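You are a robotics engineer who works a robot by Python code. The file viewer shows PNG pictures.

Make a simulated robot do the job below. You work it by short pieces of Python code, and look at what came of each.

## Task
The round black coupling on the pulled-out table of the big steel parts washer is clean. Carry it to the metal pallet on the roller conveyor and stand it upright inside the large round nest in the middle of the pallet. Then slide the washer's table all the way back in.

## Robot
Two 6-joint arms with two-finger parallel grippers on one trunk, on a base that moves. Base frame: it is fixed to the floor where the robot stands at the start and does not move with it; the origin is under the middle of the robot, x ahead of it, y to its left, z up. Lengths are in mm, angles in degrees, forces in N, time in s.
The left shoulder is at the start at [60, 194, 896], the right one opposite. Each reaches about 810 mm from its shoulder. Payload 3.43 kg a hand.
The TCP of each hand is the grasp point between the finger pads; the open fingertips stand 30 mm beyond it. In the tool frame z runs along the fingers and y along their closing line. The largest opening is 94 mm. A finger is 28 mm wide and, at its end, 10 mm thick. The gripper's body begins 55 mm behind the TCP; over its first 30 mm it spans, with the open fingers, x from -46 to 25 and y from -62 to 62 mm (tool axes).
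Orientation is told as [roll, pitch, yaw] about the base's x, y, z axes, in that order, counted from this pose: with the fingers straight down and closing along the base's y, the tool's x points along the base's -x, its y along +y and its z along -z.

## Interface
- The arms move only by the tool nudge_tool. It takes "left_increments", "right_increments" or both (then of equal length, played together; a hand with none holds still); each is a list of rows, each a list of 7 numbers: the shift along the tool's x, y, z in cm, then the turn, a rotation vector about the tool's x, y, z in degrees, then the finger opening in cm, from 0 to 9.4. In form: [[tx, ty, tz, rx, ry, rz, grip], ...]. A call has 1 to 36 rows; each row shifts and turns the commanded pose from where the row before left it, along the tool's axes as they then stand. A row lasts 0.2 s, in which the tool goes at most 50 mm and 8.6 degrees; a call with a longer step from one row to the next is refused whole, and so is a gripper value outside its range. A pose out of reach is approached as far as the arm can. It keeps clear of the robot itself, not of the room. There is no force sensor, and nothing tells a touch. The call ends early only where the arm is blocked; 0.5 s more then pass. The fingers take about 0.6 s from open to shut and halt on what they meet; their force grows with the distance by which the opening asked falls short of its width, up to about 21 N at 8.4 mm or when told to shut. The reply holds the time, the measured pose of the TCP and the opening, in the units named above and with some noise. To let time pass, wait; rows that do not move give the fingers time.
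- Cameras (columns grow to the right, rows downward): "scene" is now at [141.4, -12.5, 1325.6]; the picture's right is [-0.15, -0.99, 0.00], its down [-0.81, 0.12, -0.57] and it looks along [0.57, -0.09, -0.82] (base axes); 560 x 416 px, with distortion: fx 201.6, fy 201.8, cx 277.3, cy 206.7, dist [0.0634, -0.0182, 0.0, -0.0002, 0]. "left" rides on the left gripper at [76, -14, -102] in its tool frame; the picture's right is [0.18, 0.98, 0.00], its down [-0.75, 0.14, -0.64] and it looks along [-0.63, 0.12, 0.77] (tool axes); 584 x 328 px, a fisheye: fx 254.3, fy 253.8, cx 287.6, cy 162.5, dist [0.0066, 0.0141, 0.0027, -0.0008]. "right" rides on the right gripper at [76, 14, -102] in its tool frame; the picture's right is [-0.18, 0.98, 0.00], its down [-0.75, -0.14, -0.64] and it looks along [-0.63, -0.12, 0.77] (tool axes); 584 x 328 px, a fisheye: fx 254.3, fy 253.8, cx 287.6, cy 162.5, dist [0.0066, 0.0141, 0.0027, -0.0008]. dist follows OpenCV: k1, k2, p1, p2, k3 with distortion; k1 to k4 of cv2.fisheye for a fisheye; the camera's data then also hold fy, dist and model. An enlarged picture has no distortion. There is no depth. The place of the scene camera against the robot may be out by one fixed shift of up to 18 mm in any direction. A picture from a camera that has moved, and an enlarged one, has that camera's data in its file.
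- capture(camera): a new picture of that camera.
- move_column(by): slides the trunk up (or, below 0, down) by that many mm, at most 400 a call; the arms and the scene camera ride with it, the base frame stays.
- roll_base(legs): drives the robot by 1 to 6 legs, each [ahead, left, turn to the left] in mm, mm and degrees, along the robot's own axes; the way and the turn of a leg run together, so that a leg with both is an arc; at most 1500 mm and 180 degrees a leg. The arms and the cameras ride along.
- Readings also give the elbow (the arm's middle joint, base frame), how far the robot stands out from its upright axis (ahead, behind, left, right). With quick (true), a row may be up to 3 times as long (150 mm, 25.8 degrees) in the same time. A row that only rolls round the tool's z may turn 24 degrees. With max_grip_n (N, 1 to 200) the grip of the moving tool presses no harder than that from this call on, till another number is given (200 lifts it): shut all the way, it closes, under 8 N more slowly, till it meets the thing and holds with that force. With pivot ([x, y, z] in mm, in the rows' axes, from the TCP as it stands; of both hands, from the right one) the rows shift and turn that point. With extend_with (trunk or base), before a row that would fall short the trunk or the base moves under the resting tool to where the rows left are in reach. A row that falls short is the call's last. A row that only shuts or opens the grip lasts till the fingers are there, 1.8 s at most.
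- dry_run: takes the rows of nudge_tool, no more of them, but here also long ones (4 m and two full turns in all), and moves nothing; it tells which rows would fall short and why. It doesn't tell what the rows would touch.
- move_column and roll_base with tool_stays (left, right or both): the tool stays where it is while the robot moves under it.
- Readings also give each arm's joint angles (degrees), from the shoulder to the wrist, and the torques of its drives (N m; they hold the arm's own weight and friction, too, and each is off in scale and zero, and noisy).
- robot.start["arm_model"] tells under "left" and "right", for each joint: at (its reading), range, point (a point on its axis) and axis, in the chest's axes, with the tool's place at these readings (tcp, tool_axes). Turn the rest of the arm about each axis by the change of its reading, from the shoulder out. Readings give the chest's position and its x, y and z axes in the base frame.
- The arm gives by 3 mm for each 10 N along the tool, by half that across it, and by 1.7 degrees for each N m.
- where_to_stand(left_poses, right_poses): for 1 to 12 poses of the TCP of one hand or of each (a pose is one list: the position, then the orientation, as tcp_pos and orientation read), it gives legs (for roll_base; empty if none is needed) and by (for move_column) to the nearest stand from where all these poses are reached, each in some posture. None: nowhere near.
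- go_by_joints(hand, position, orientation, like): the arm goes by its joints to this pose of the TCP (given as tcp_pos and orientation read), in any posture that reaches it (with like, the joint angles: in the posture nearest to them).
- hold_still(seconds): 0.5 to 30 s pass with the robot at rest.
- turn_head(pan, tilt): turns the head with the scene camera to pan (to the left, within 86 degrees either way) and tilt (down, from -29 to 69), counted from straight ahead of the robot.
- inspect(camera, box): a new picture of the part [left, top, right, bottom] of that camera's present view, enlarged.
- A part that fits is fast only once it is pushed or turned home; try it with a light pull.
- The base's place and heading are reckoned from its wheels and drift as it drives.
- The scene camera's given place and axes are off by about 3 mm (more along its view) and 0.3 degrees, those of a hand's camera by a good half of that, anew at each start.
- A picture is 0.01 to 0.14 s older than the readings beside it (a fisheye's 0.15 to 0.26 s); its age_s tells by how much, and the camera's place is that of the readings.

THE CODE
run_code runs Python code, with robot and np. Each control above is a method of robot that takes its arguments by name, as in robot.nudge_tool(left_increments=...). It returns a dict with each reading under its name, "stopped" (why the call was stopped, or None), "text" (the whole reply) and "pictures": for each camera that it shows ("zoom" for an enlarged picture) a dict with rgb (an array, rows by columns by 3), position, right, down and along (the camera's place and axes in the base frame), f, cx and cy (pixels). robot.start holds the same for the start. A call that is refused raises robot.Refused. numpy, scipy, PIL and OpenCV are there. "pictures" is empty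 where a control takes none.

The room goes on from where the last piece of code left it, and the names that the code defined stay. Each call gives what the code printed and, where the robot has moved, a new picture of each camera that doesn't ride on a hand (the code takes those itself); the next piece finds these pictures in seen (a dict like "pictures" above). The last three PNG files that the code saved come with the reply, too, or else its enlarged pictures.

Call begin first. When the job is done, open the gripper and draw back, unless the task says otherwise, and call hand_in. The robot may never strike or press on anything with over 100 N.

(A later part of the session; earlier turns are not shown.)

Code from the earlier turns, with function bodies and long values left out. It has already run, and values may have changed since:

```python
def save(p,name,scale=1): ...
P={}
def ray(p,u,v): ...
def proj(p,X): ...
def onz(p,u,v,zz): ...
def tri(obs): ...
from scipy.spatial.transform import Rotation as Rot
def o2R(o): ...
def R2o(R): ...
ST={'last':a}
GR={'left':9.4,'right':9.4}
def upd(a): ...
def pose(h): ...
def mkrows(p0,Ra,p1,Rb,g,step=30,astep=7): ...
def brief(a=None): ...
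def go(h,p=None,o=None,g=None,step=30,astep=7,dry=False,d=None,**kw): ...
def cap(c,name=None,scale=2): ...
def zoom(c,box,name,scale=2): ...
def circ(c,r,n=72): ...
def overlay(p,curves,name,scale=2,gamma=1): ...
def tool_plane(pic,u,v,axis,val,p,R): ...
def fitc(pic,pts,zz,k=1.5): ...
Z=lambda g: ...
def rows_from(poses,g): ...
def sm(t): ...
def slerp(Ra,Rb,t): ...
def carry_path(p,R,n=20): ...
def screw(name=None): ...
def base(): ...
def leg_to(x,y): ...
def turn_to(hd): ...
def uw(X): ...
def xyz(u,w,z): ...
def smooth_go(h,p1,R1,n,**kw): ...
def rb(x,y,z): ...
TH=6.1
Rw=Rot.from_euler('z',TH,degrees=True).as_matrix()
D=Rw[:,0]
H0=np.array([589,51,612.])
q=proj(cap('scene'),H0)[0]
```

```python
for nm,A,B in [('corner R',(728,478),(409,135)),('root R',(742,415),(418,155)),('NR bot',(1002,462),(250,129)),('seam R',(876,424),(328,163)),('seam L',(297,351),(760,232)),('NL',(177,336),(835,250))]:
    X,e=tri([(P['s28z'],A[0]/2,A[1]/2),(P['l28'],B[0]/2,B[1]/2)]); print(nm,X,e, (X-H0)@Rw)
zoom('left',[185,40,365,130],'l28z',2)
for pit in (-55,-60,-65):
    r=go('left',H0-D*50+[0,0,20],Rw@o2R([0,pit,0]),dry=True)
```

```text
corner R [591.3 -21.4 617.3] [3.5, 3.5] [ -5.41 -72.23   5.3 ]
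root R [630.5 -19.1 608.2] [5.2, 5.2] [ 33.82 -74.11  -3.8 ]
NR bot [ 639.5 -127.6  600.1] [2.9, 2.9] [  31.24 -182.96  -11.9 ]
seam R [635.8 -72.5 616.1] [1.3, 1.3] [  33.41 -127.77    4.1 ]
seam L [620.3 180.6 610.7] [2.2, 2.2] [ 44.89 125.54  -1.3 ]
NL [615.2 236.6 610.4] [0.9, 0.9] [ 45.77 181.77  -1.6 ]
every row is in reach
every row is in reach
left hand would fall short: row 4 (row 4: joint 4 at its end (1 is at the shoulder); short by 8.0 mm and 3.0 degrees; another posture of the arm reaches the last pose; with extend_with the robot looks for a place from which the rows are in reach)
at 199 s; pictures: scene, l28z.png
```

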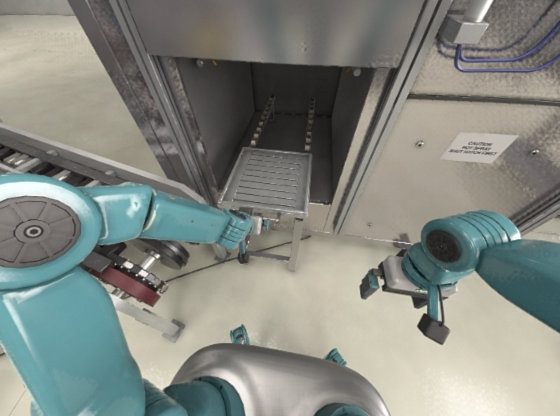

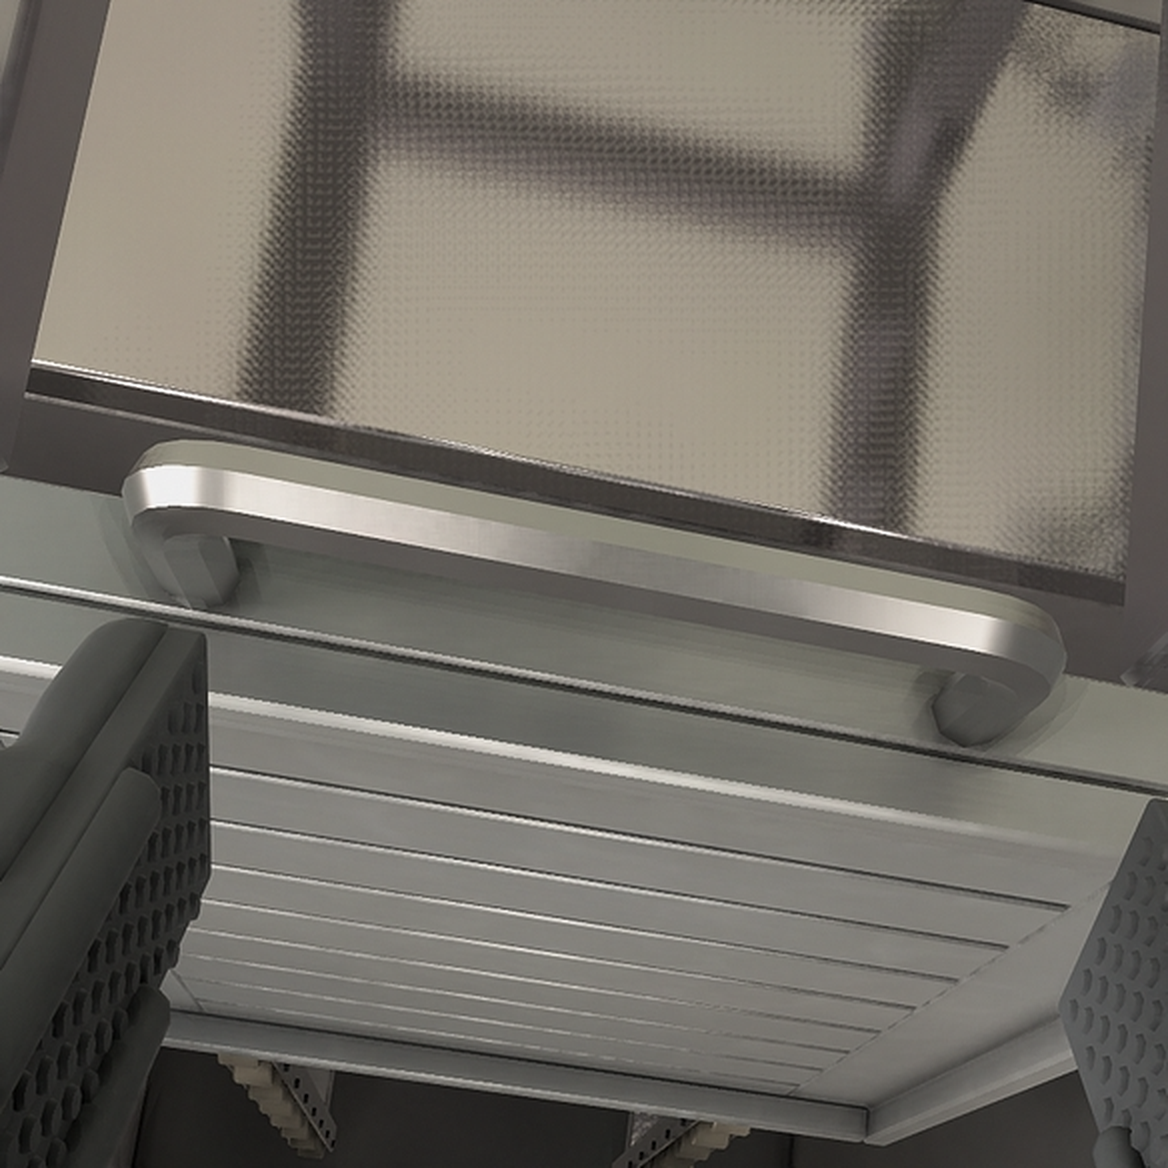

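```python
TH=5.2
Rw=Rot.from_euler('z',TH,degrees=True).as_matrix(); D=Rw[:,0]; Ld=Rw[:,1]
BAR=np.array([585,50,609.])
RP=Rw@o2R([0,-58,0])
tip=BAR-D*27
a=upd(robot.nudge_tool(left_increments=[Z(0)])); GR['left']=0
a=go('left',tip-RP[:,2]*30,RP,step=15,astep=4)
a=upd(robot.hold_still(seconds=0.5)); brief()
cap('left','l29')
p,R=pose('left')
overlay(P['l29'],[[BAR-Ld*70,BAR,BAR+Ld*70],[p+R@[-14,0,30],p+R@[14,0,30]]],'l29.png',2,0.8)
a=go('right',[430,-230,700],Rw@o2R([50,-15,0]))
a=upd(robot.hold_still(seconds=0.5)); cap('right','r29'); print(proj(P['r29'],BAR))
```

```text
left [535.6, 46.5, 625.5] [-0.3, -58.3, 5.7] w 0.1 tq [-4.55, -13.63, -0.09, -1.93, -0.3, 0.65, -0.05]
left [535.4, 46.7, 625.6] [-0.4, -58.1, 5.7] w 0.1 q [-4.0, 44.5, 0.0, 129.9, -163.6, 54.6, 155.1] tq [-5.16, -14.04, 0.13, -1.93, -0.21, 0.71, -0.03] el [290.4, 124.0, 989.8]
right [348.4, -330.5, 791.1] [-0.2, 0.0, 5.7] w 94.3 q [-12.0, -4.5, 0.0, 128.1, -22.4, 62.6, 23.7] tq [-1.7, -4.45, 0.07, -5.02, 0.02, -0.04, 0.0] el [111.9, -447.1, 1094.1]
base [8.6, -157.1, 5.8] chest [9.5, -155.1, 794.6] out [577.0, 311.0, 356.0, 367.0] t 202.5
right [429.9, -230.9, 700.4] [50.1, -14.9, 5.5] w 94.3 tq [-2.81, -10.82, 0.17, -2.95, 0.52, 0.56, -0.06]
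[[340.74 111.73]]
at 205 s; pictures: scene, l29.png, r29.png
```

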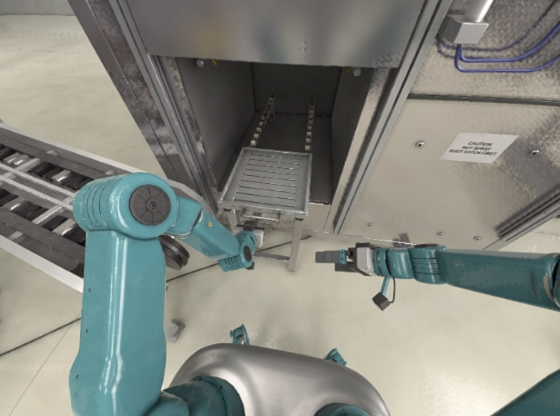

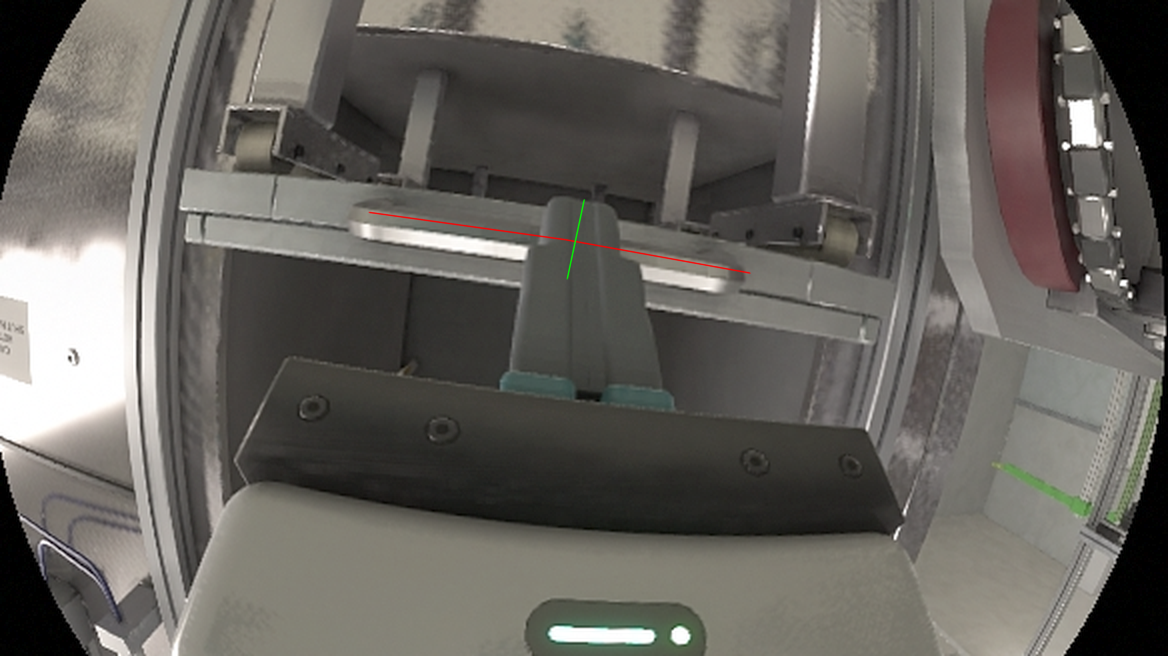

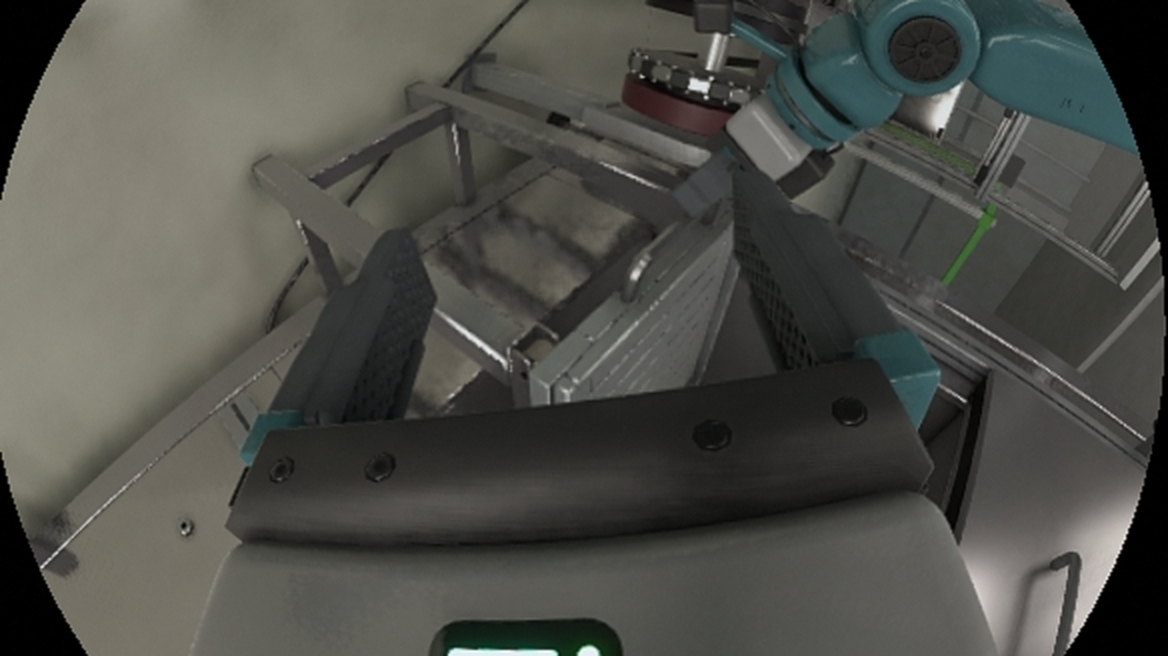

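```python
def push(n,step=10,maxlag=9,reset=False,verbose=True):
    p,R=pose('left')
    if reset or 'cmd' not in ST: ST['cmd']=p.copy(); ST['Rc']=R.copy()
    for i in range(n):
        t=ST['Rc'].T@(D*step)/10
        a=upd(robot.nudge_tool(left_increments=[[float(t[0]),float(t[1]),float(t[2]),0,0,0,0]]))
        ST['cmd']=ST['cmd']+D*step
        p,R=pose('left'); e=(ST['cmd']-p)@Rw
        if verbose: print(p,'lag',e.round(1),a['left_orientation'],'tq',a['left_joint torques'],'q',a['left_joint angles'][3:6], 'short' if 'short' in a['text'] else '')
        if e[0]>maxlag or a.get('stopped') or 'short' in a['text']:
            print(a['text']); return False
    return True
a=go('left',d=[3,0,3.5])
r=go('left',d=D*230,dry=True)
push(7,reset=True)
cap('left','l30'); zoom('right',[290,70,400,170],'r30z',1.5)
```

```text
left [536.9, 47.1, 627.6] [-0.4, -58.2, 5.7] w 0.1 tq [-5.48, -13.77, -0.08, -2.36, -0.19, 0.74, -0.07]
every row is in reach
[547.3  46.9 627.1] lag [-0.3  1.1  0.5] [-0.4, -58.2, 5.7] tq [-5.43, -13.31, -0.04, -2.24, -0.31, 0.75, 0.02] q [127.3, -162.9, 52.3] 
[554.8  45.7 626.7] lag [2.3 3.  0.9] [-0.4, -57.6, 5.5] tq [-6.25, -14.86, -0.22, -4.67, -0.62, 1.1, -0.13] q [125.3, -162.5, 50.1] 
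[566.5  48.5 628.1] lag [ 0.4  1.3 -0.5] [-0.3, -57.8, 5.3] tq [-4.24, -14.91, 0.04, -4.23, -0.32, 1.09, 0.01] q [122.8, -162.6, 48.5] 
[577.2  49.3 627.2] lag [-0.3  1.5  0.4] [-0.4, -57.6, 5.4] tq [-5.87, -15.45, -0.27, -4.67, -0.61, 1.07, -0.07] q [120.5, -161.9, 46.6] 
[586.8  50.  627.4] lag [0.  1.6 0.2] [-0.2, -57.8, 5.3] tq [-3.54, -14.11, 0.02, -4.06, -0.26, 0.74, -0.03] q [118.3, -162.0, 45.4] 
[596.1  50.5 628.5] lag [ 0.7  2.  -0.9] [-0.4, -57.7, 5.2] tq [-4.75, -16.58, 0.2, -4.73, -0.36, 1.19, -0.06] q [116.0, -161.4, 43.6] 
[606.   51.7 627.4] lag [0.8 1.7 0.2] [-0.2, -58.0, 5.1] tq [-3.91, -14.9, 0.01, -3.96, -0.15, 0.81, 0.03] q [113.4, -161.0, 42.3]
at 210 s; pictures: scene, l30.png, r30z.png
```

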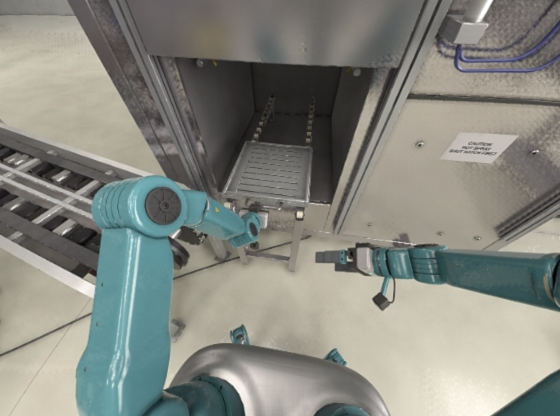

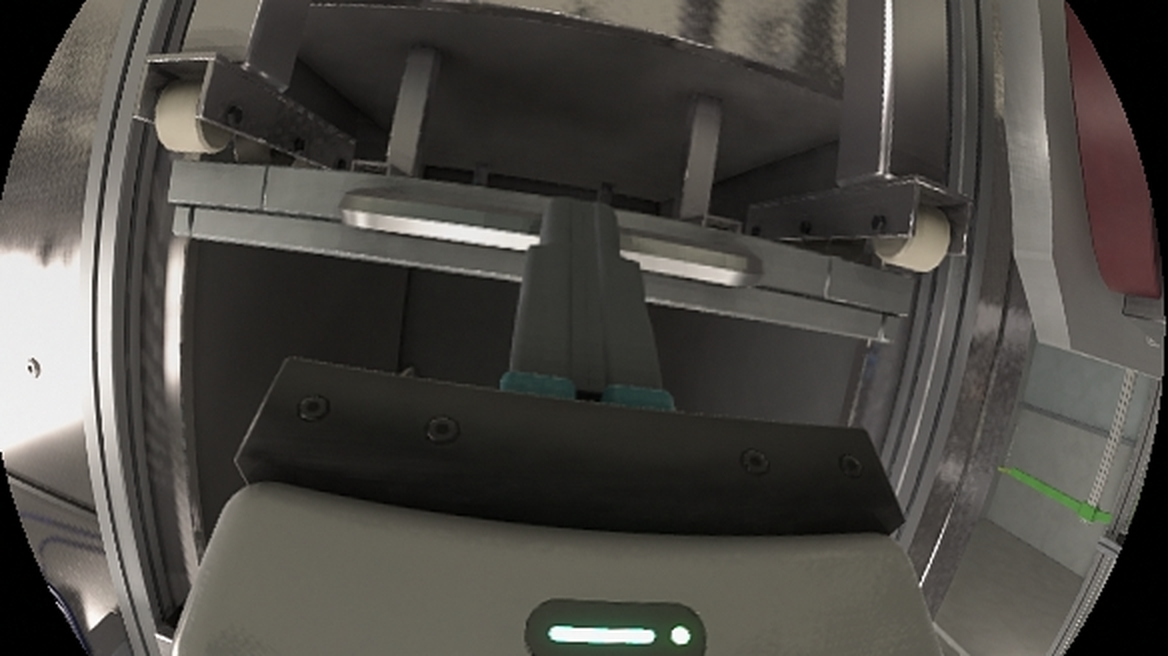

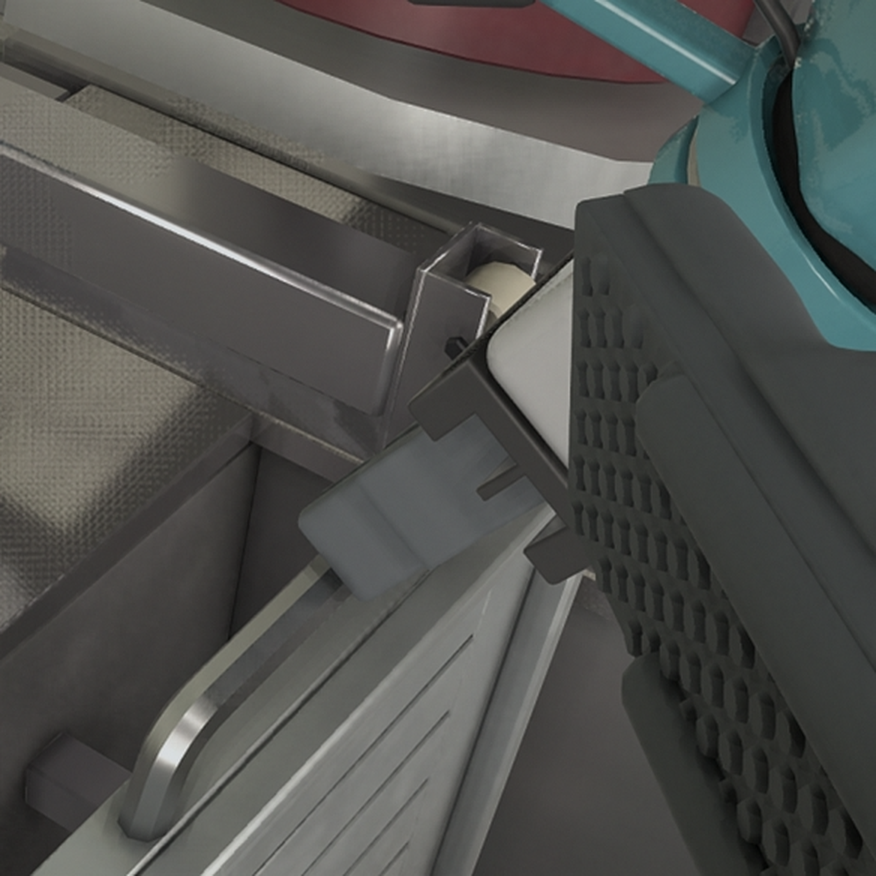

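```python
t=ST['Rc'].T@np.array([0,0,2.5])/10
a=upd(robot.nudge_tool(left_increments=[[*map(float,t),0,0,0,0]])); ST['cmd']+=np.array([0,0,2.5])
push(14,step=14)
cap('left','l31'); brief()
print(robot.dry_run(left_increments=[[*map(float,ST['Rc'].T@D),0,0,0,0]]*20)['text'])
```

```text
[623.3  52.4 629.8] lag [-2.5  2.6  0.3] [-0.3, -58.1, 5.3] tq [-5.66, -15.25, 0.07, -3.24, -0.29, 0.74, 0.08] q [109.4, -159.9, 39.6] 
[635.1  53.9 630.1] lag [-0.4  2.1  0. ] [-0.2, -57.9, 5.3] tq [-5.63, -15.71, 0.2, -4.21, -0.34, 0.71, -0.04] q [106.3, -158.8, 37.6] 
[650.7  54.4 629.4] lag [-2.   3.   0.7] [-0.2, -57.9, 5.2] tq [-4.81, -16.07, 0.25, -3.33, -0.18, 0.59, 0.1] q [102.3, -157.9, 35.2] 
[662.9  56.8 629.4] lag [-0.4  1.8  0.7] [-0.3, -58.0, 5.2] tq [-4.72, -15.65, 0.12, -3.75, -0.24, 0.51, 0.04] q [98.8, -156.9, 33.2] 
[678.1  58.4 629.6] lag [-1.6  1.5  0.5] [-0.2, -58.1, 5.3] tq [-6.43, -15.62, -0.12, -3.04, -0.27, 0.26, 0.07] q [94.6, -155.2, 30.9] 
[692.8  59.2 629.6] lag [-2.4  2.1  0.5] [-0.3, -57.9, 5.2] tq [-5.37, -16.73, 0.11, -3.71, -0.2, 0.54, 0.02] q [90.4, -153.4, 28.4] 
[707.2  60.8 630.3] lag [-2.8  1.8 -0.2] [-0.2, -58.0, 5.3] tq [-6.8, -17.32, -0.27, -4.17, -0.26, 0.62, 0.09] q [85.8, -151.0, 25.9] 
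[719.   62.  630.9] lag [-0.7  1.7 -0.8] [-0.1, -58.0, 5.4] tq [-5.94, -17.35, 0.13, -4.32, -0.3, 0.39, 0.03] q [81.8, -148.4, 23.9] 
[734.2  64.2 628.8] lag [-2.   0.9  1.3] [-0.4, -58.2, 5.3] tq [-7.16, -18.43, -0.05, -4.69, -0.26, 0.54, 0.09] q [76.2, -144.8, 21.1] 
[747.5  64.8 628.7] lag [-1.3  1.5  1.4] [-0.2, -57.9, 5.2] tq [-6.57, -18.78, -0.2, -4.76, -0.26, 0.38, 0.11] q [71.5, -139.7, 18.9] 
[760.   66.4 629.6] lag [0.1 1.  0.5] [-0.2, -57.9, 5.2] tq [-6.77, -17.88, 0.13, -4.12, -0.15, 0.26, 0.1] q [66.1, -133.3, 16.6] 
[776.   66.6 631.2] lag [-1.9  2.3 -1.1] [-0.3, -58.2, 5.3] tq [-7.35, -19.39, -0.43, -5.04, -0.23, 0.15, 0.05] q [59.3, -122.5, 14.2] 
[791.3  69.2 630.3] lag [-3.4  1.  -0.2] [-0.3, -57.9, 5.3] tq [-6.84, -19.28, 0.14, -4.72, -0.13, -0.06, 0.05] q [51.6, -106.2, 12.4] 
[804.3  68.7 627.4] lag [-2.3  2.7  2.7] [-0.3, -57.8, 5.1] tq [-7.25, -21.66, 0.14, -5.77, -0.15, -0.42, 0.02] q [42.2, -82.5, 12.1] 
left [804.3, 68.7, 627.4] [-0.3, -57.8, 5.1] w 0.1 q [-2.7, 77.3, 0.0, 42.2, -82.5, 12.1, 66.2] tq [-7.25, -21.66, 0.14, -5.77, -0.15, -0.42, 0.02] el [365.4, 75.3, 833.4]
right [430.1, -231.8, 699.4] [50.1, -15.0, 5.4] w 94.3 q [11.7, 21.6, 0.0, 128.2, 55.3, 40.2, -66.6] tq [-3.29, -10.29, 0.14, -3.66, 0.35, 0.69, 0.05] el [250.8, -452.0, 1051.1]
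base [8.6, -157.1, 5.8] chest [10.1, -156.1, 794.6] out [847.0, 310.0, 356.0, 385.0] t 219.7
left hand would fall short: row 3, 4, 5, 6, 7, 8, 9, 10, 11, 12, 13, 14, 15, 16, 17, 18, 19, 20 (row 3: the arm is stretched; short by 12.0 mm and 0.0 degrees; no clear posture reaches the last pose from here; it does with the base 300.0 mm ahead and 0.0 to the left; with extend_with the robot looks for a place from which the rows are in reach)
at 220 s; pictures: scene, l31.png
```

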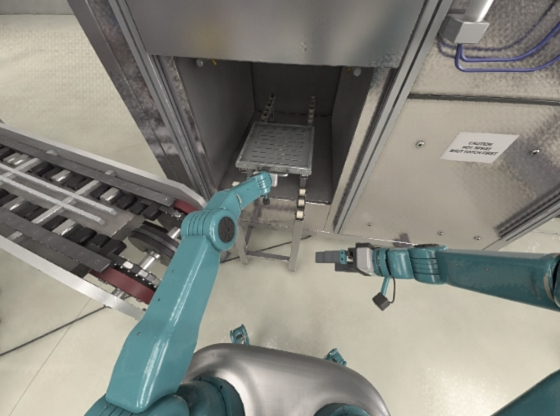

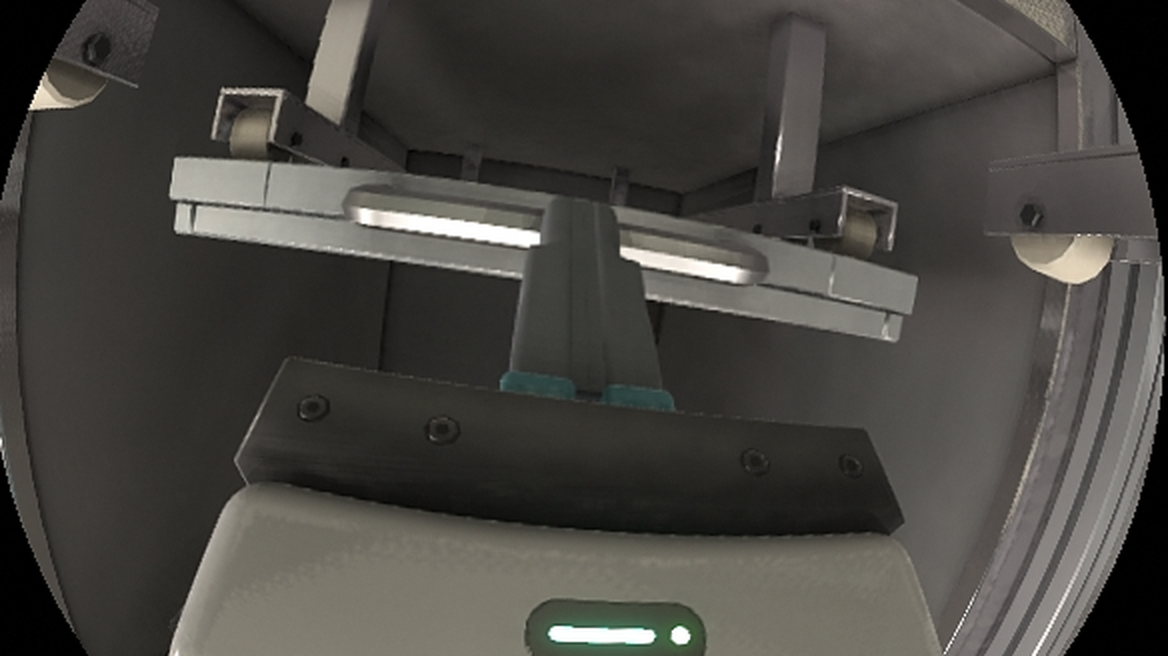

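```python
ST['contact']=pose('left')[0]
a=go('left',d=-D*120+np.array([0,0,10]),step=15)
a=go('left',[505,41,700],Rw@o2R([0,-42,0]),step=20)
a=go('right',rb(320,-215,790),Rw@o2R([0,0,0]))
brief()
a=upd(robot.roll_base(legs=[[270,0,0]])); brief()
a=upd(robot.turn_head(pan=8,tilt=55)); cap('scene','s32'); cap('left','l32')
```

```text
left [684.5, 59.9, 639.7] [-0.3, -58.1, 5.2] w 0.1 tq [-6.7, -16.97, 0.01, -4.06, -0.16, 0.69, 0.0]
left [503.1, 38.1, 699.3] [-0.3, -42.0, 5.4] w 0.1 tq [-4.09, -10.26, -0.09, -3.46, -0.22, 0.31, -0.04]
right [348.4, -338.2, 789.4] [-0.1, 0.0, 5.1] w 94.3 tq [-1.59, -4.19, 0.21, -5.26, 0.08, 0.04, -0.04]
left [505.2, 38.9, 700.2] [-0.1, -41.9, 5.4] w 0.1 q [-12.1, 25.3, 0.0, 128.7, -121.5, 26.5, 119.7] tq [-4.34, -11.39, -0.28, -3.67, -0.22, 0.34, 0.05] el [206.6, 119.3, 1064.9]
right [348.4, -338.2, 789.4] [-0.1, 0.0, 5.1] w 94.3 q [-10.5, -4.8, 0.0, 128.2, -22.5, 62.4, 22.9] tq [-1.59, -4.19, 0.21, -5.26, 0.08, 0.04, -0.04] el [107.7, -449.4, 1095.4]
base [8.6, -157.1, 5.8] chest [10.1, -156.0, 794.6] out [543.0, 310.0, 356.0, 368.0] t 226.3
left [778.4, 61.8, 698.4] [-0.2, -41.9, 5.2] w 0.1 q [-12.0, 25.3, 0.0, 128.8, -121.7, 26.5, 120.0] tq [-4.05, -10.81, 0.04, -3.49, -0.19, 0.35, 0.01] el [480.9, 143.8, 1066.6]
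right [620.6, -314.5, 789.4] [-0.1, 0.0, 4.9] w 94.3 q [-10.7, -4.9, 0.0, 128.2, -22.5, 62.4, 23.1] tq [-1.59, -4.41, -0.02, -5.18, 0.06, -0.04, 0.0] el [377.0, -426.4, 1094.2]
base [285.7, -128.6, 5.7] chest [283.0, -132.3, 794.4] out [543.0, 309.0, 356.0, 368.0] t 230.9
at 232 s; pictures: scene, s32.png, l32.png
```

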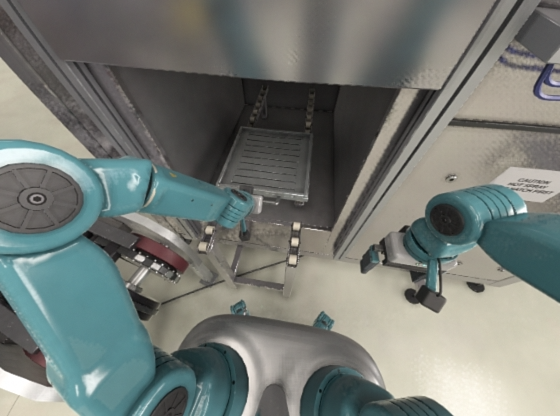

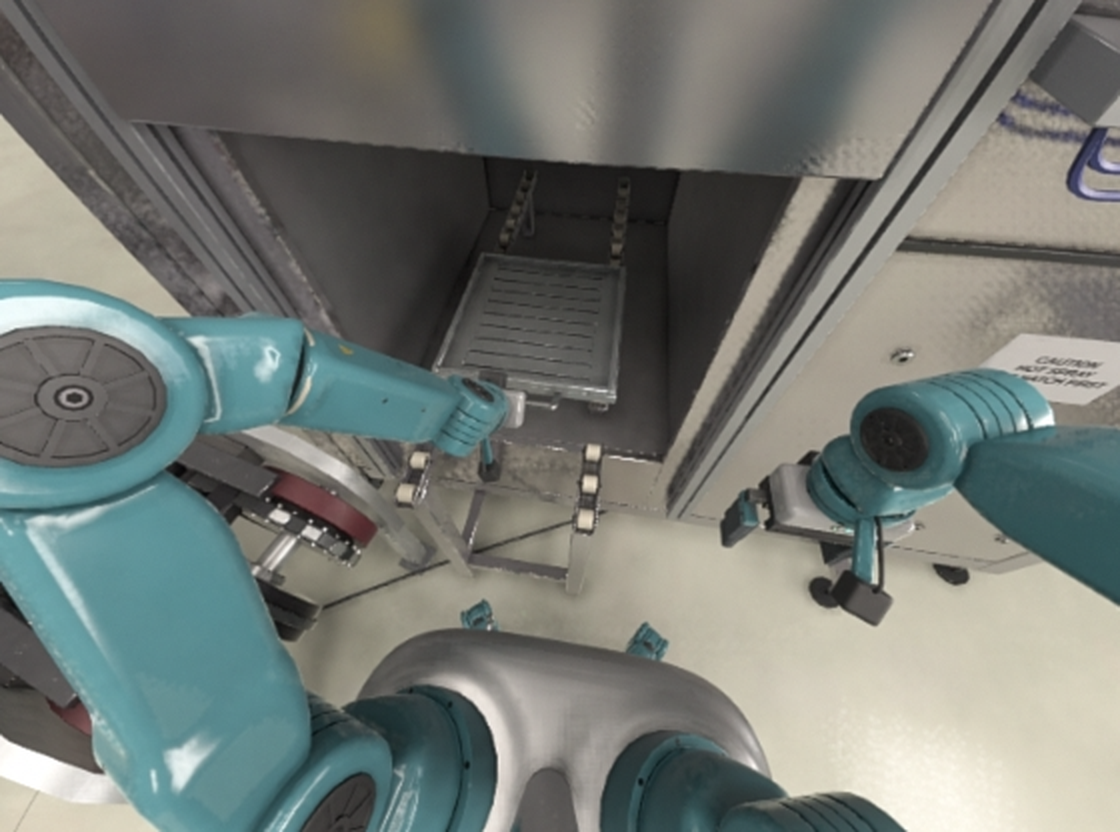

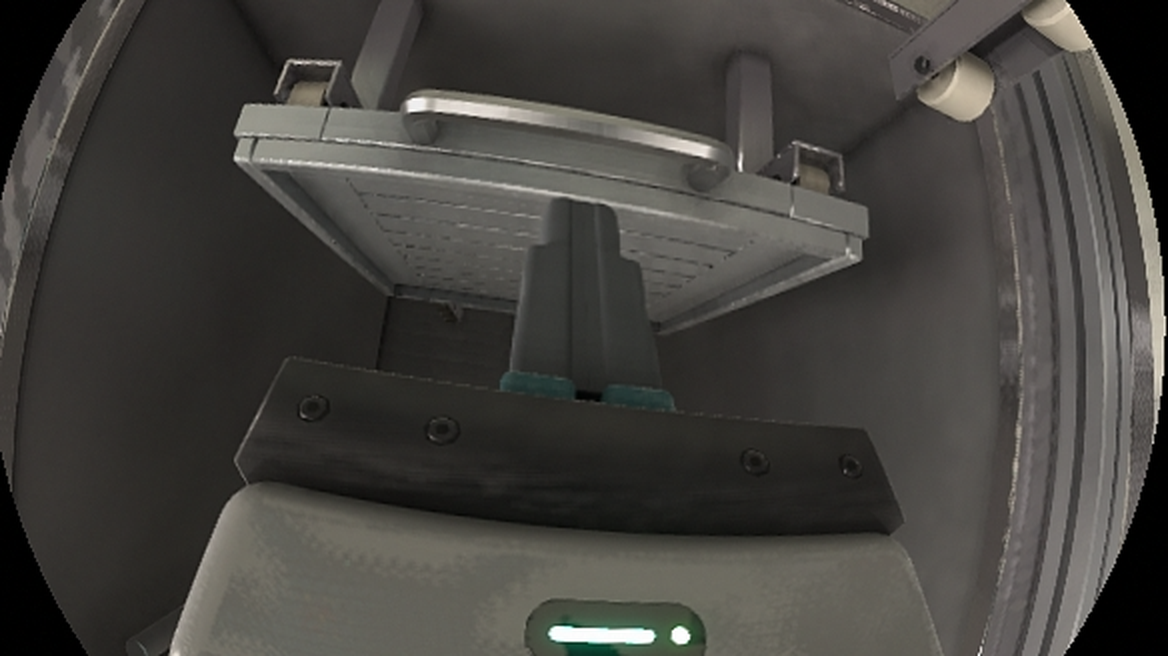

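```python
b1=onz(P['l32'],409/2,106/2,612); b2=onz(P['l32'],728/2,158/2,612); print(b1,b2,(b1+b2)/2)
tipc=ST['contact']+RP[:,2]*30; print(tipc)
RP2=Rw@o2R([0,-52,0])
tip=np.array([tipc[0],tipc[1],613])-D*15
r=go('left',tip-RP2[:,2]*30,RP2,dry=True)
a=go('left',tip-RP2[:,2]*30,RP2,step=12,astep=3)
a=upd(robot.hold_still(seconds=0.5)); brief()
cap('left','l33')
```

```text
[850.36  -8.7  612.  ] [834.77 131.53 612.  ] [842.56  61.42 612.  ]
[829.64  71.01 611.5 ]
every row is in reach
left [790.7, 66.1, 632.3] [-0.3, -52.0, 5.1] w 0.1 tq [-5.3, -12.23, -0.09, -2.58, -0.17, 0.69, -0.04]
left [790.9, 65.9, 632.1] [-0.2, -51.9, 5.1] w 0.1 q [-5.9, 39.5, 0.0, 131.9, -157.0, 46.2, 151.0] tq [-4.86, -13.47, -0.05, -2.31, -0.19, 0.62, 0.01] el [543.0, 143.2, 1014.4]
right [620.4, -314.4, 789.6] [-0.1, 0.0, 4.9] w 94.3 q [-10.7, -4.9, 0.0, 128.2, -22.5, 62.4, 23.1] tq [-1.82, -4.41, 0.06, -5.15, 0.01, -0.07, -0.02] el [377.0, -426.4, 1094.2]
base [285.9, -128.6, 5.7] chest [282.9, -132.3, 794.4] out [558.0, 309.0, 356.0, 368.0] t 234.2
at 234 s; pictures: scene, l33.png
```

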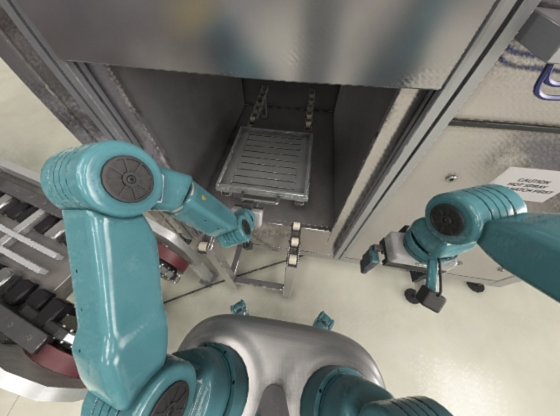

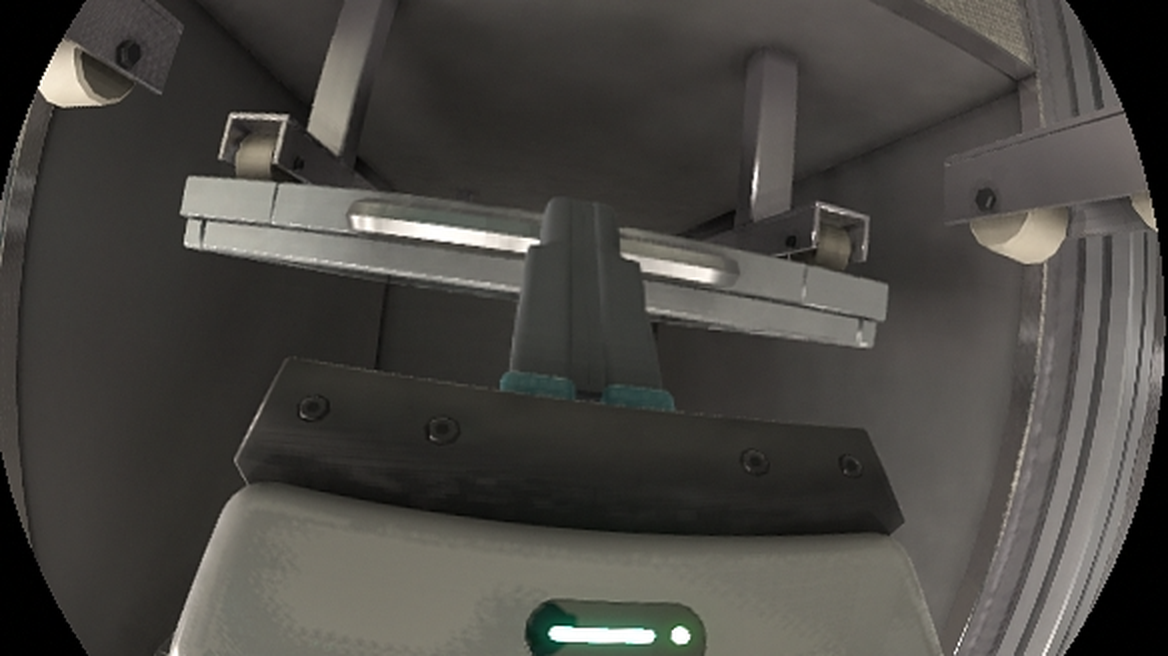

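```python
p,R=pose('left')
t=R.T@(np.array([0,0,3.])-Ld*6)/10
a=upd(robot.nudge_tool(left_increments=[[*map(float,t),0,0,0,0],Z(0)]))
ok=push(12,step=8,maxlag=5.5,reset=True)
cap('left','l34')
```

```text
[799.8  61.7 636.7] lag [ 0.2  0.6 -2.8] [0.0, -52.2, 5.1] tq [-4.66, -13.24, -0.11, -2.29, -0.31, 0.66, -0.01] q [130.3, -155.6, 45.6] 
[807.2  61.5 634.7] lag [ 0.9  1.5 -0.8] [0.1, -52.2, 5.0] tq [-4.63, -13.04, 0.02, -3.08, -0.29, 0.72, 0.09] q [128.4, -155.4, 44.4] 
[810.5  62.7 635.5] lag [ 5.5  0.6 -1.6] [0.1, -51.7, 5.0] tq [-5.7, -13.65, 0.08, -6.13, -0.66, 1.3, -0.06] q [127.5, -154.5, 43.2] 
[821.2  62.9 635. ] lag [ 2.8  1.4 -1.1] [0.0, -51.9, 5.0] tq [-4.59, -13.3, 0.08, -3.93, -0.39, 0.92, 0.07] q [125.2, -154.1, 41.9] 
[827.5  64.8 635.7] lag [ 4.4  0.  -1.8] [0.1, -51.8, 5.1] tq [-5.88, -13.35, 0.0, -4.81, -0.65, 0.82, -0.01] q [123.5, -153.4, 40.8] 
[837.5  65.5 634.9] lag [ 2.3  0.2 -1. ] [0.1, -51.8, 5.1] tq [-5.45, -13.92, -0.06, -4.76, -0.64, 0.81, 0.02] q [121.6, -152.9, 39.6] 
[843.4  65.5 635.7] lag [ 4.5  0.8 -1.8] [0.2, -51.8, 5.0] tq [-5.7, -13.77, -0.14, -5.28, -0.64, 0.79, 0.05] q [119.9, -152.3, 38.6] 
[851.9  66.9 634.5] lag [ 3.9  0.2 -0.6] [0.1, -51.8, 5.1] tq [-6.03, -14.15, -0.01, -4.83, -0.61, 0.74, 0.07] q [117.9, -151.7, 37.4] 
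[859.   65.9 636.7] lag [ 4.9  1.8 -2.8] [0.2, -51.9, 5.0] tq [-6.44, -12.91, 0.13, -4.66, -0.55, 0.61, 0.15] q [116.1, -151.2, 36.5] 
[865.9  67.4 636.3] lag [ 5.9  0.9 -2.4] [0.2, -51.8, 5.1] tq [-6.21, -14.67, 0.08, -5.18, -0.63, 0.71, 0.06] q [114.3, -150.4, 35.3] 
t: 241.4
left_tcp_pos: [865.9, 67.4, 636.3]
left_orientation: [0.2, -51.8, 5.1]
left_gripper_width: 0.1
left_joint angles: [-6.0, 44.8, 0.0, 114.3, -150.4, 35.3, 142.4]
left_joint torques: [-6.21, -14.67, 0.08, -5.18, -0.63, 0.71, 0.06]
left_elbow: [564.2, 138.0, 993.1]
right_tcp_pos: [620.4, -314.4, 789.6]
right_orientation: [-0.1, -0.1, 4.9]
right_gripper_width: 94.3
right_joint angles: [-10.7, -4.9, 0.0, 128.2, -22.5, 62.4, 23.1]
right_joint torques: [-1.63, -4.46, 0.0, -5.15, 0.07, 0.01, -0.02]
right_elbow: [377.0, -426.4, 1094.2]
left joints allow a turn about the tool's z of: [310.0, -30.0]
trunk travel left (down, up): [-224.0, 366.0]
robot x, y, heading: [285.9, -128.6, 5.7]
stands out: [634.0, 309.0, 356.0, 368.0]
chest position: [282.8, -132.2, 794.4]
chest axes: [[0.995, 0.1003, 0.0001], [-0.1003, 0.995, -0.0001], [-0.0001, 0.0001, 1.0]]
head pan, tilt: [8.0, 55.1]
at 241 s; pictures: scene, l34.png
```

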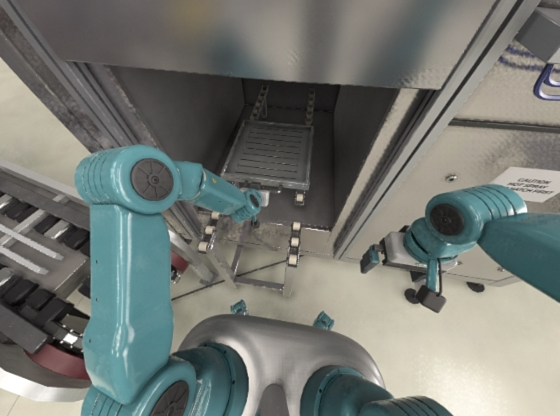

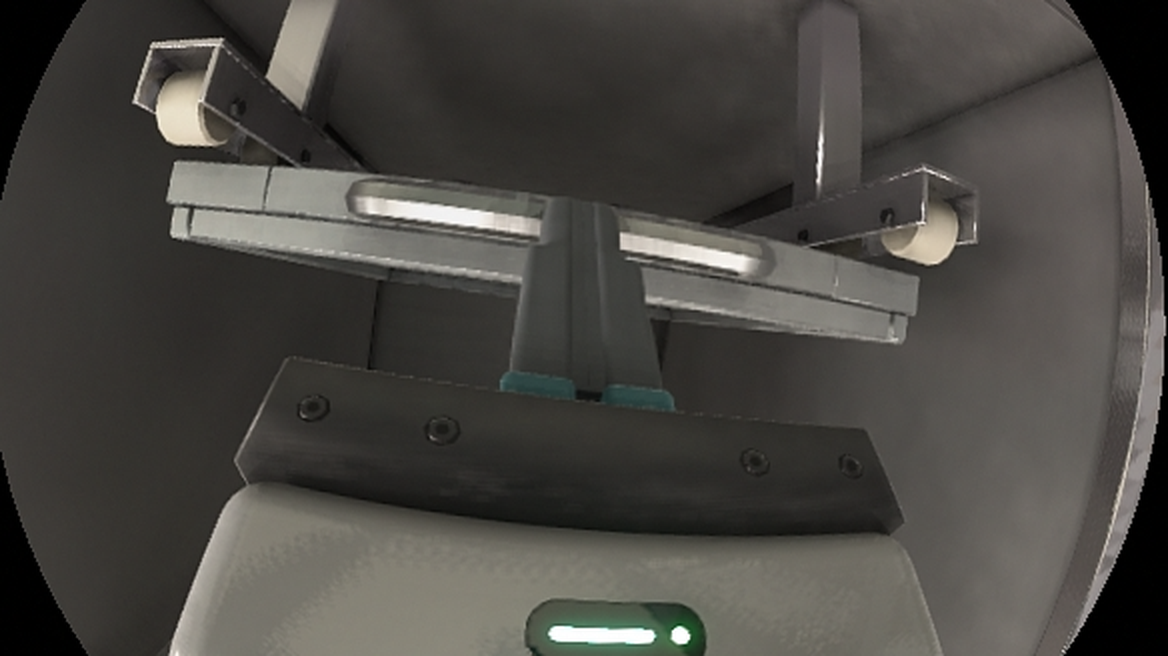

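```python
a=upd(robot.nudge_tool(left_increments=[[0,0,0,0,-2.5,0,0]]*4+[Z(0)],pivot=[0,0,30]))
Rn=ST['Rc']@Rot.from_euler('y',-10,degrees=True).as_matrix()
ST['cmd']=ST['cmd']+ST['Rc'][:,2]*30-Rn[:,2]*30; ST['Rc']=Rn
t=Rn.T@np.array([0,0,-2.])/10
a=upd(robot.nudge_tool(left_increments=[[*map(float,t),0,0,0,0]])); ST['cmd']+=np.array([0,0,-2.])
ok=push(22,step=8,maxlag=10)
cap('left','l35')
```

```text
[874.5  67.8 632. ] lag [ 2.4  1.3 -4.5] [0.0, -62.4, 5.1] tq [-3.07, -10.67, -0.3, -1.96, -0.02, -0.13, 0.02] q [116.4, -163.8, 50.2] 
[880.3  67.9 631.8] lag [ 4.7  1.7 -4.3] [0.1, -62.4, 5.0] tq [-3.68, -11.12, 0.16, -2.64, -0.13, -0.03, -0.01] q [114.5, -163.5, 48.8] 
[888.5  68.4 631.9] lag [ 4.4  2.  -4.4] [0.1, -62.4, 5.1] tq [-4.1, -11.51, 0.03, -3.02, -0.14, 0.03, -0.02] q [112.7, -163.2, 47.6] 
[897.2  70.3 631.7] lag [ 3.6  0.9 -4.2] [0.0, -62.4, 5.1] tq [-3.48, -11.43, 0.0, -2.93, -0.05, -0.06, 0.07] q [110.8, -163.0, 46.4] 
[906.3  70.4 632.2] lag [ 2.5  1.6 -4.7] [0.0, -62.4, 5.1] tq [-3.39, -10.95, -0.06, -2.81, -0.09, -0.19, 0.11] q [108.7, -162.8, 45.1] 
STOPPED stopped in row 1 (left hand): the arm was blocked; the commanded pose is now the measured one
[908.9  70.9 631.9] lag [ 7.9  1.3 -4.4] [0.1, -62.2, 5.0] tq [-5.9, -15.92, 0.19, -3.33, -0.21, 0.66, 0.02] q [107.9, -162.3, 44.2] 
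t: 247.1
left_tcp_pos: [908.9, 70.9, 631.9]
left_orientation: [0.1, -62.2, 5.0]
left_gripper_width: 0.1
left_joint angles: [-3.9, 51.9, 0.0, 107.9, -162.3, 44.2, 150.7]
left_joint torques: [-5.9, -15.92, 0.19, -3.33, -0.21, 0.66, 0.02]
left_elbow: [588.5, 136.9, 959.8]
right_tcp_pos: [620.2, -315.5, 790.6]
right_orientation: [-0.1, 0.0, 4.9]
right_gripper_width: 94.3
right_joint angles: [-10.7, -4.9, 0.0, 128.2, -22.5, 62.5, 23.0]
right_joint torques: [-1.79, -4.68, -0.08, -5.03, 0.03, -0.01, 0.05]
right_elbow: [377.0, -426.4, 1094.2]
left joints allow a turn about the tool's z of: [320.0, -20.0]
trunk travel left (down, up): [-224.0, 366.0]
robot x, y, heading: [285.9, -128.6, 5.7]
stands out: [676.0, 309.0, 356.0, 367.0]
chest position: [282.0, -130.5, 795.6]
chest axes: [[0.995, 0.1003, 0.0002], [-0.1003, 0.995, -0.0003], [-0.0002, 0.0003, 1.0]]
head pan, tilt: [8.0, 55.1]
stopped in row 1 (left hand): the arm was blocked; the commanded pose is now the measured one
at 247 s; pictures: scene, l35.png
```

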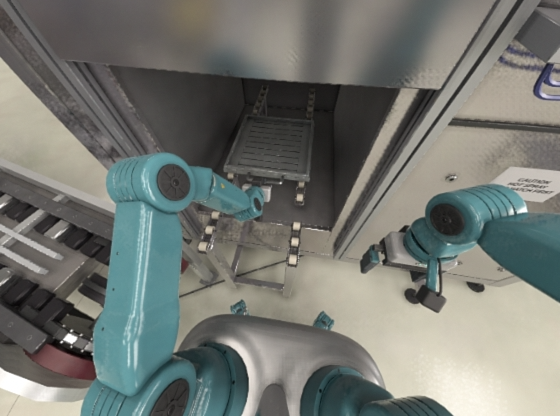

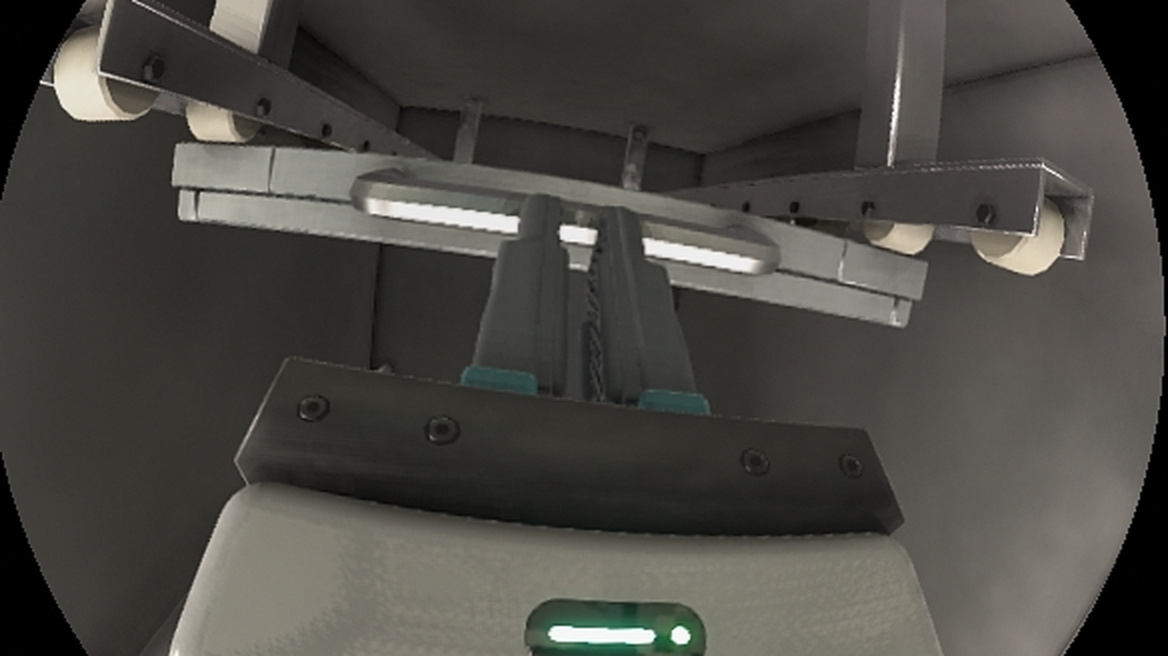

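```python
a=upd(robot.nudge_tool(left_increments=[Z(0),Z(0),Z(0)])); brief()
zoom('scene',[215,95,335,225],'s36z',1.5)
ok=push(4,step=3,maxlag=9,reset=True)
zoom('scene',[215,95,335,225],'s37z',1.5)
cap('left','l37')
```

```text
left [908.9, 70.8, 631.6] [0.1, -62.2, 5.0] w 0.1 q [-3.9, 51.9, 0.0, 107.8, -162.3, 44.2, 150.7] tq [-5.59, -15.33, -0.39, -3.49, -0.29, 0.67, 0.04] el [588.5, 136.9, 959.8]
right [620.1, -315.8, 790.6] [-0.1, -0.1, 4.9] w 94.3 q [-10.7, -4.9, 0.0, 128.2, -22.5, 62.4, 23.1] tq [-1.91, -4.38, 0.13, -5.01, 0.04, -0.04, -0.03] el [377.0, -426.4, 1094.2]
base [285.9, -128.6, 5.7] chest [281.9, -130.7, 795.7] out [676.0, 309.0, 356.0, 368.0] t 247.8
[909.   70.8 631.8] lag [ 2.9  0.  -0.2] [0.1, -62.0, 5.2] tq [-7.72, -17.03, -0.02, -5.92, -0.66, 1.01, -0.01] q [107.5, -161.9, 43.7] 
[909.1  70.8 631.9] lag [ 5.8  0.  -0.3] [0.1, -61.7, 5.0] tq [-7.14, -17.41, -0.08, -8.07, -0.71, 1.33, -0.08] q [107.3, -161.6, 43.2] 
[909.1  70.8 632. ] lag [ 8.8  0.  -0.4] [0.1, -61.4, 5.2] tq [-7.49, -17.1, 0.41, -8.88, -0.99, 1.57, 0.07] q [107.1, -161.2, 42.9] 
[909.2  70.8 632.1] lag [11.7  0.  -0.5] [0.1, -61.1, 5.2] tq [-7.7, -18.58, 0.12, -12.17, -1.16, 2.06, -0.08] q [106.9, -160.9, 42.3] 
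t: 249.4
left_tcp_pos: [909.2, 70.8, 632.1]
left_orientation: [0.1, -61.1, 5.2]
left_gripper_width: 0.1
left_joint angles: [-4.1, 51.9, 0.0, 106.9, -160.9, 42.3, 149.6]
left_joint torques: [-7.7, -18.58, 0.12, -12.17, -1.16, 2.06, -0.08]
left_elbow: [588.4, 133.0, 960.7]
right_tcp_pos: [618.6, -313.5, 791.0]
right_orientation: [-0.2, -0.2, 4.9]
right_gripper_width: 94.3
right_joint angles: [-10.6, -4.9, 0.0, 128.2, -22.5, 62.4, 23.1]
right_joint torques: [-1.84, -4.58, 0.08, -5.03, 0.06, -0.02, -0.04]
right_elbow: [377.0, -426.4, 1094.2]
left joints allow a turn about the tool's z of: [320.0, -20.0]
trunk travel left (down, up): [-224.0, 366.0]
robot x, y, heading: [285.9, -128.6, 5.7]
stands out: [676.0, 309.0, 356.0, 368.0]
chest position: [280.7, -130.4, 794.8]
chest axes: [[0.9949, 0.1003, 0.0029], [-0.1003, 0.995, -0.0002], [-0.0029, -0.0001, 1.0]]
head pan, tilt: [8.0, 55.1]
at 249 s; pictures: scene, s36z.png, s37z.png, l37.png
```

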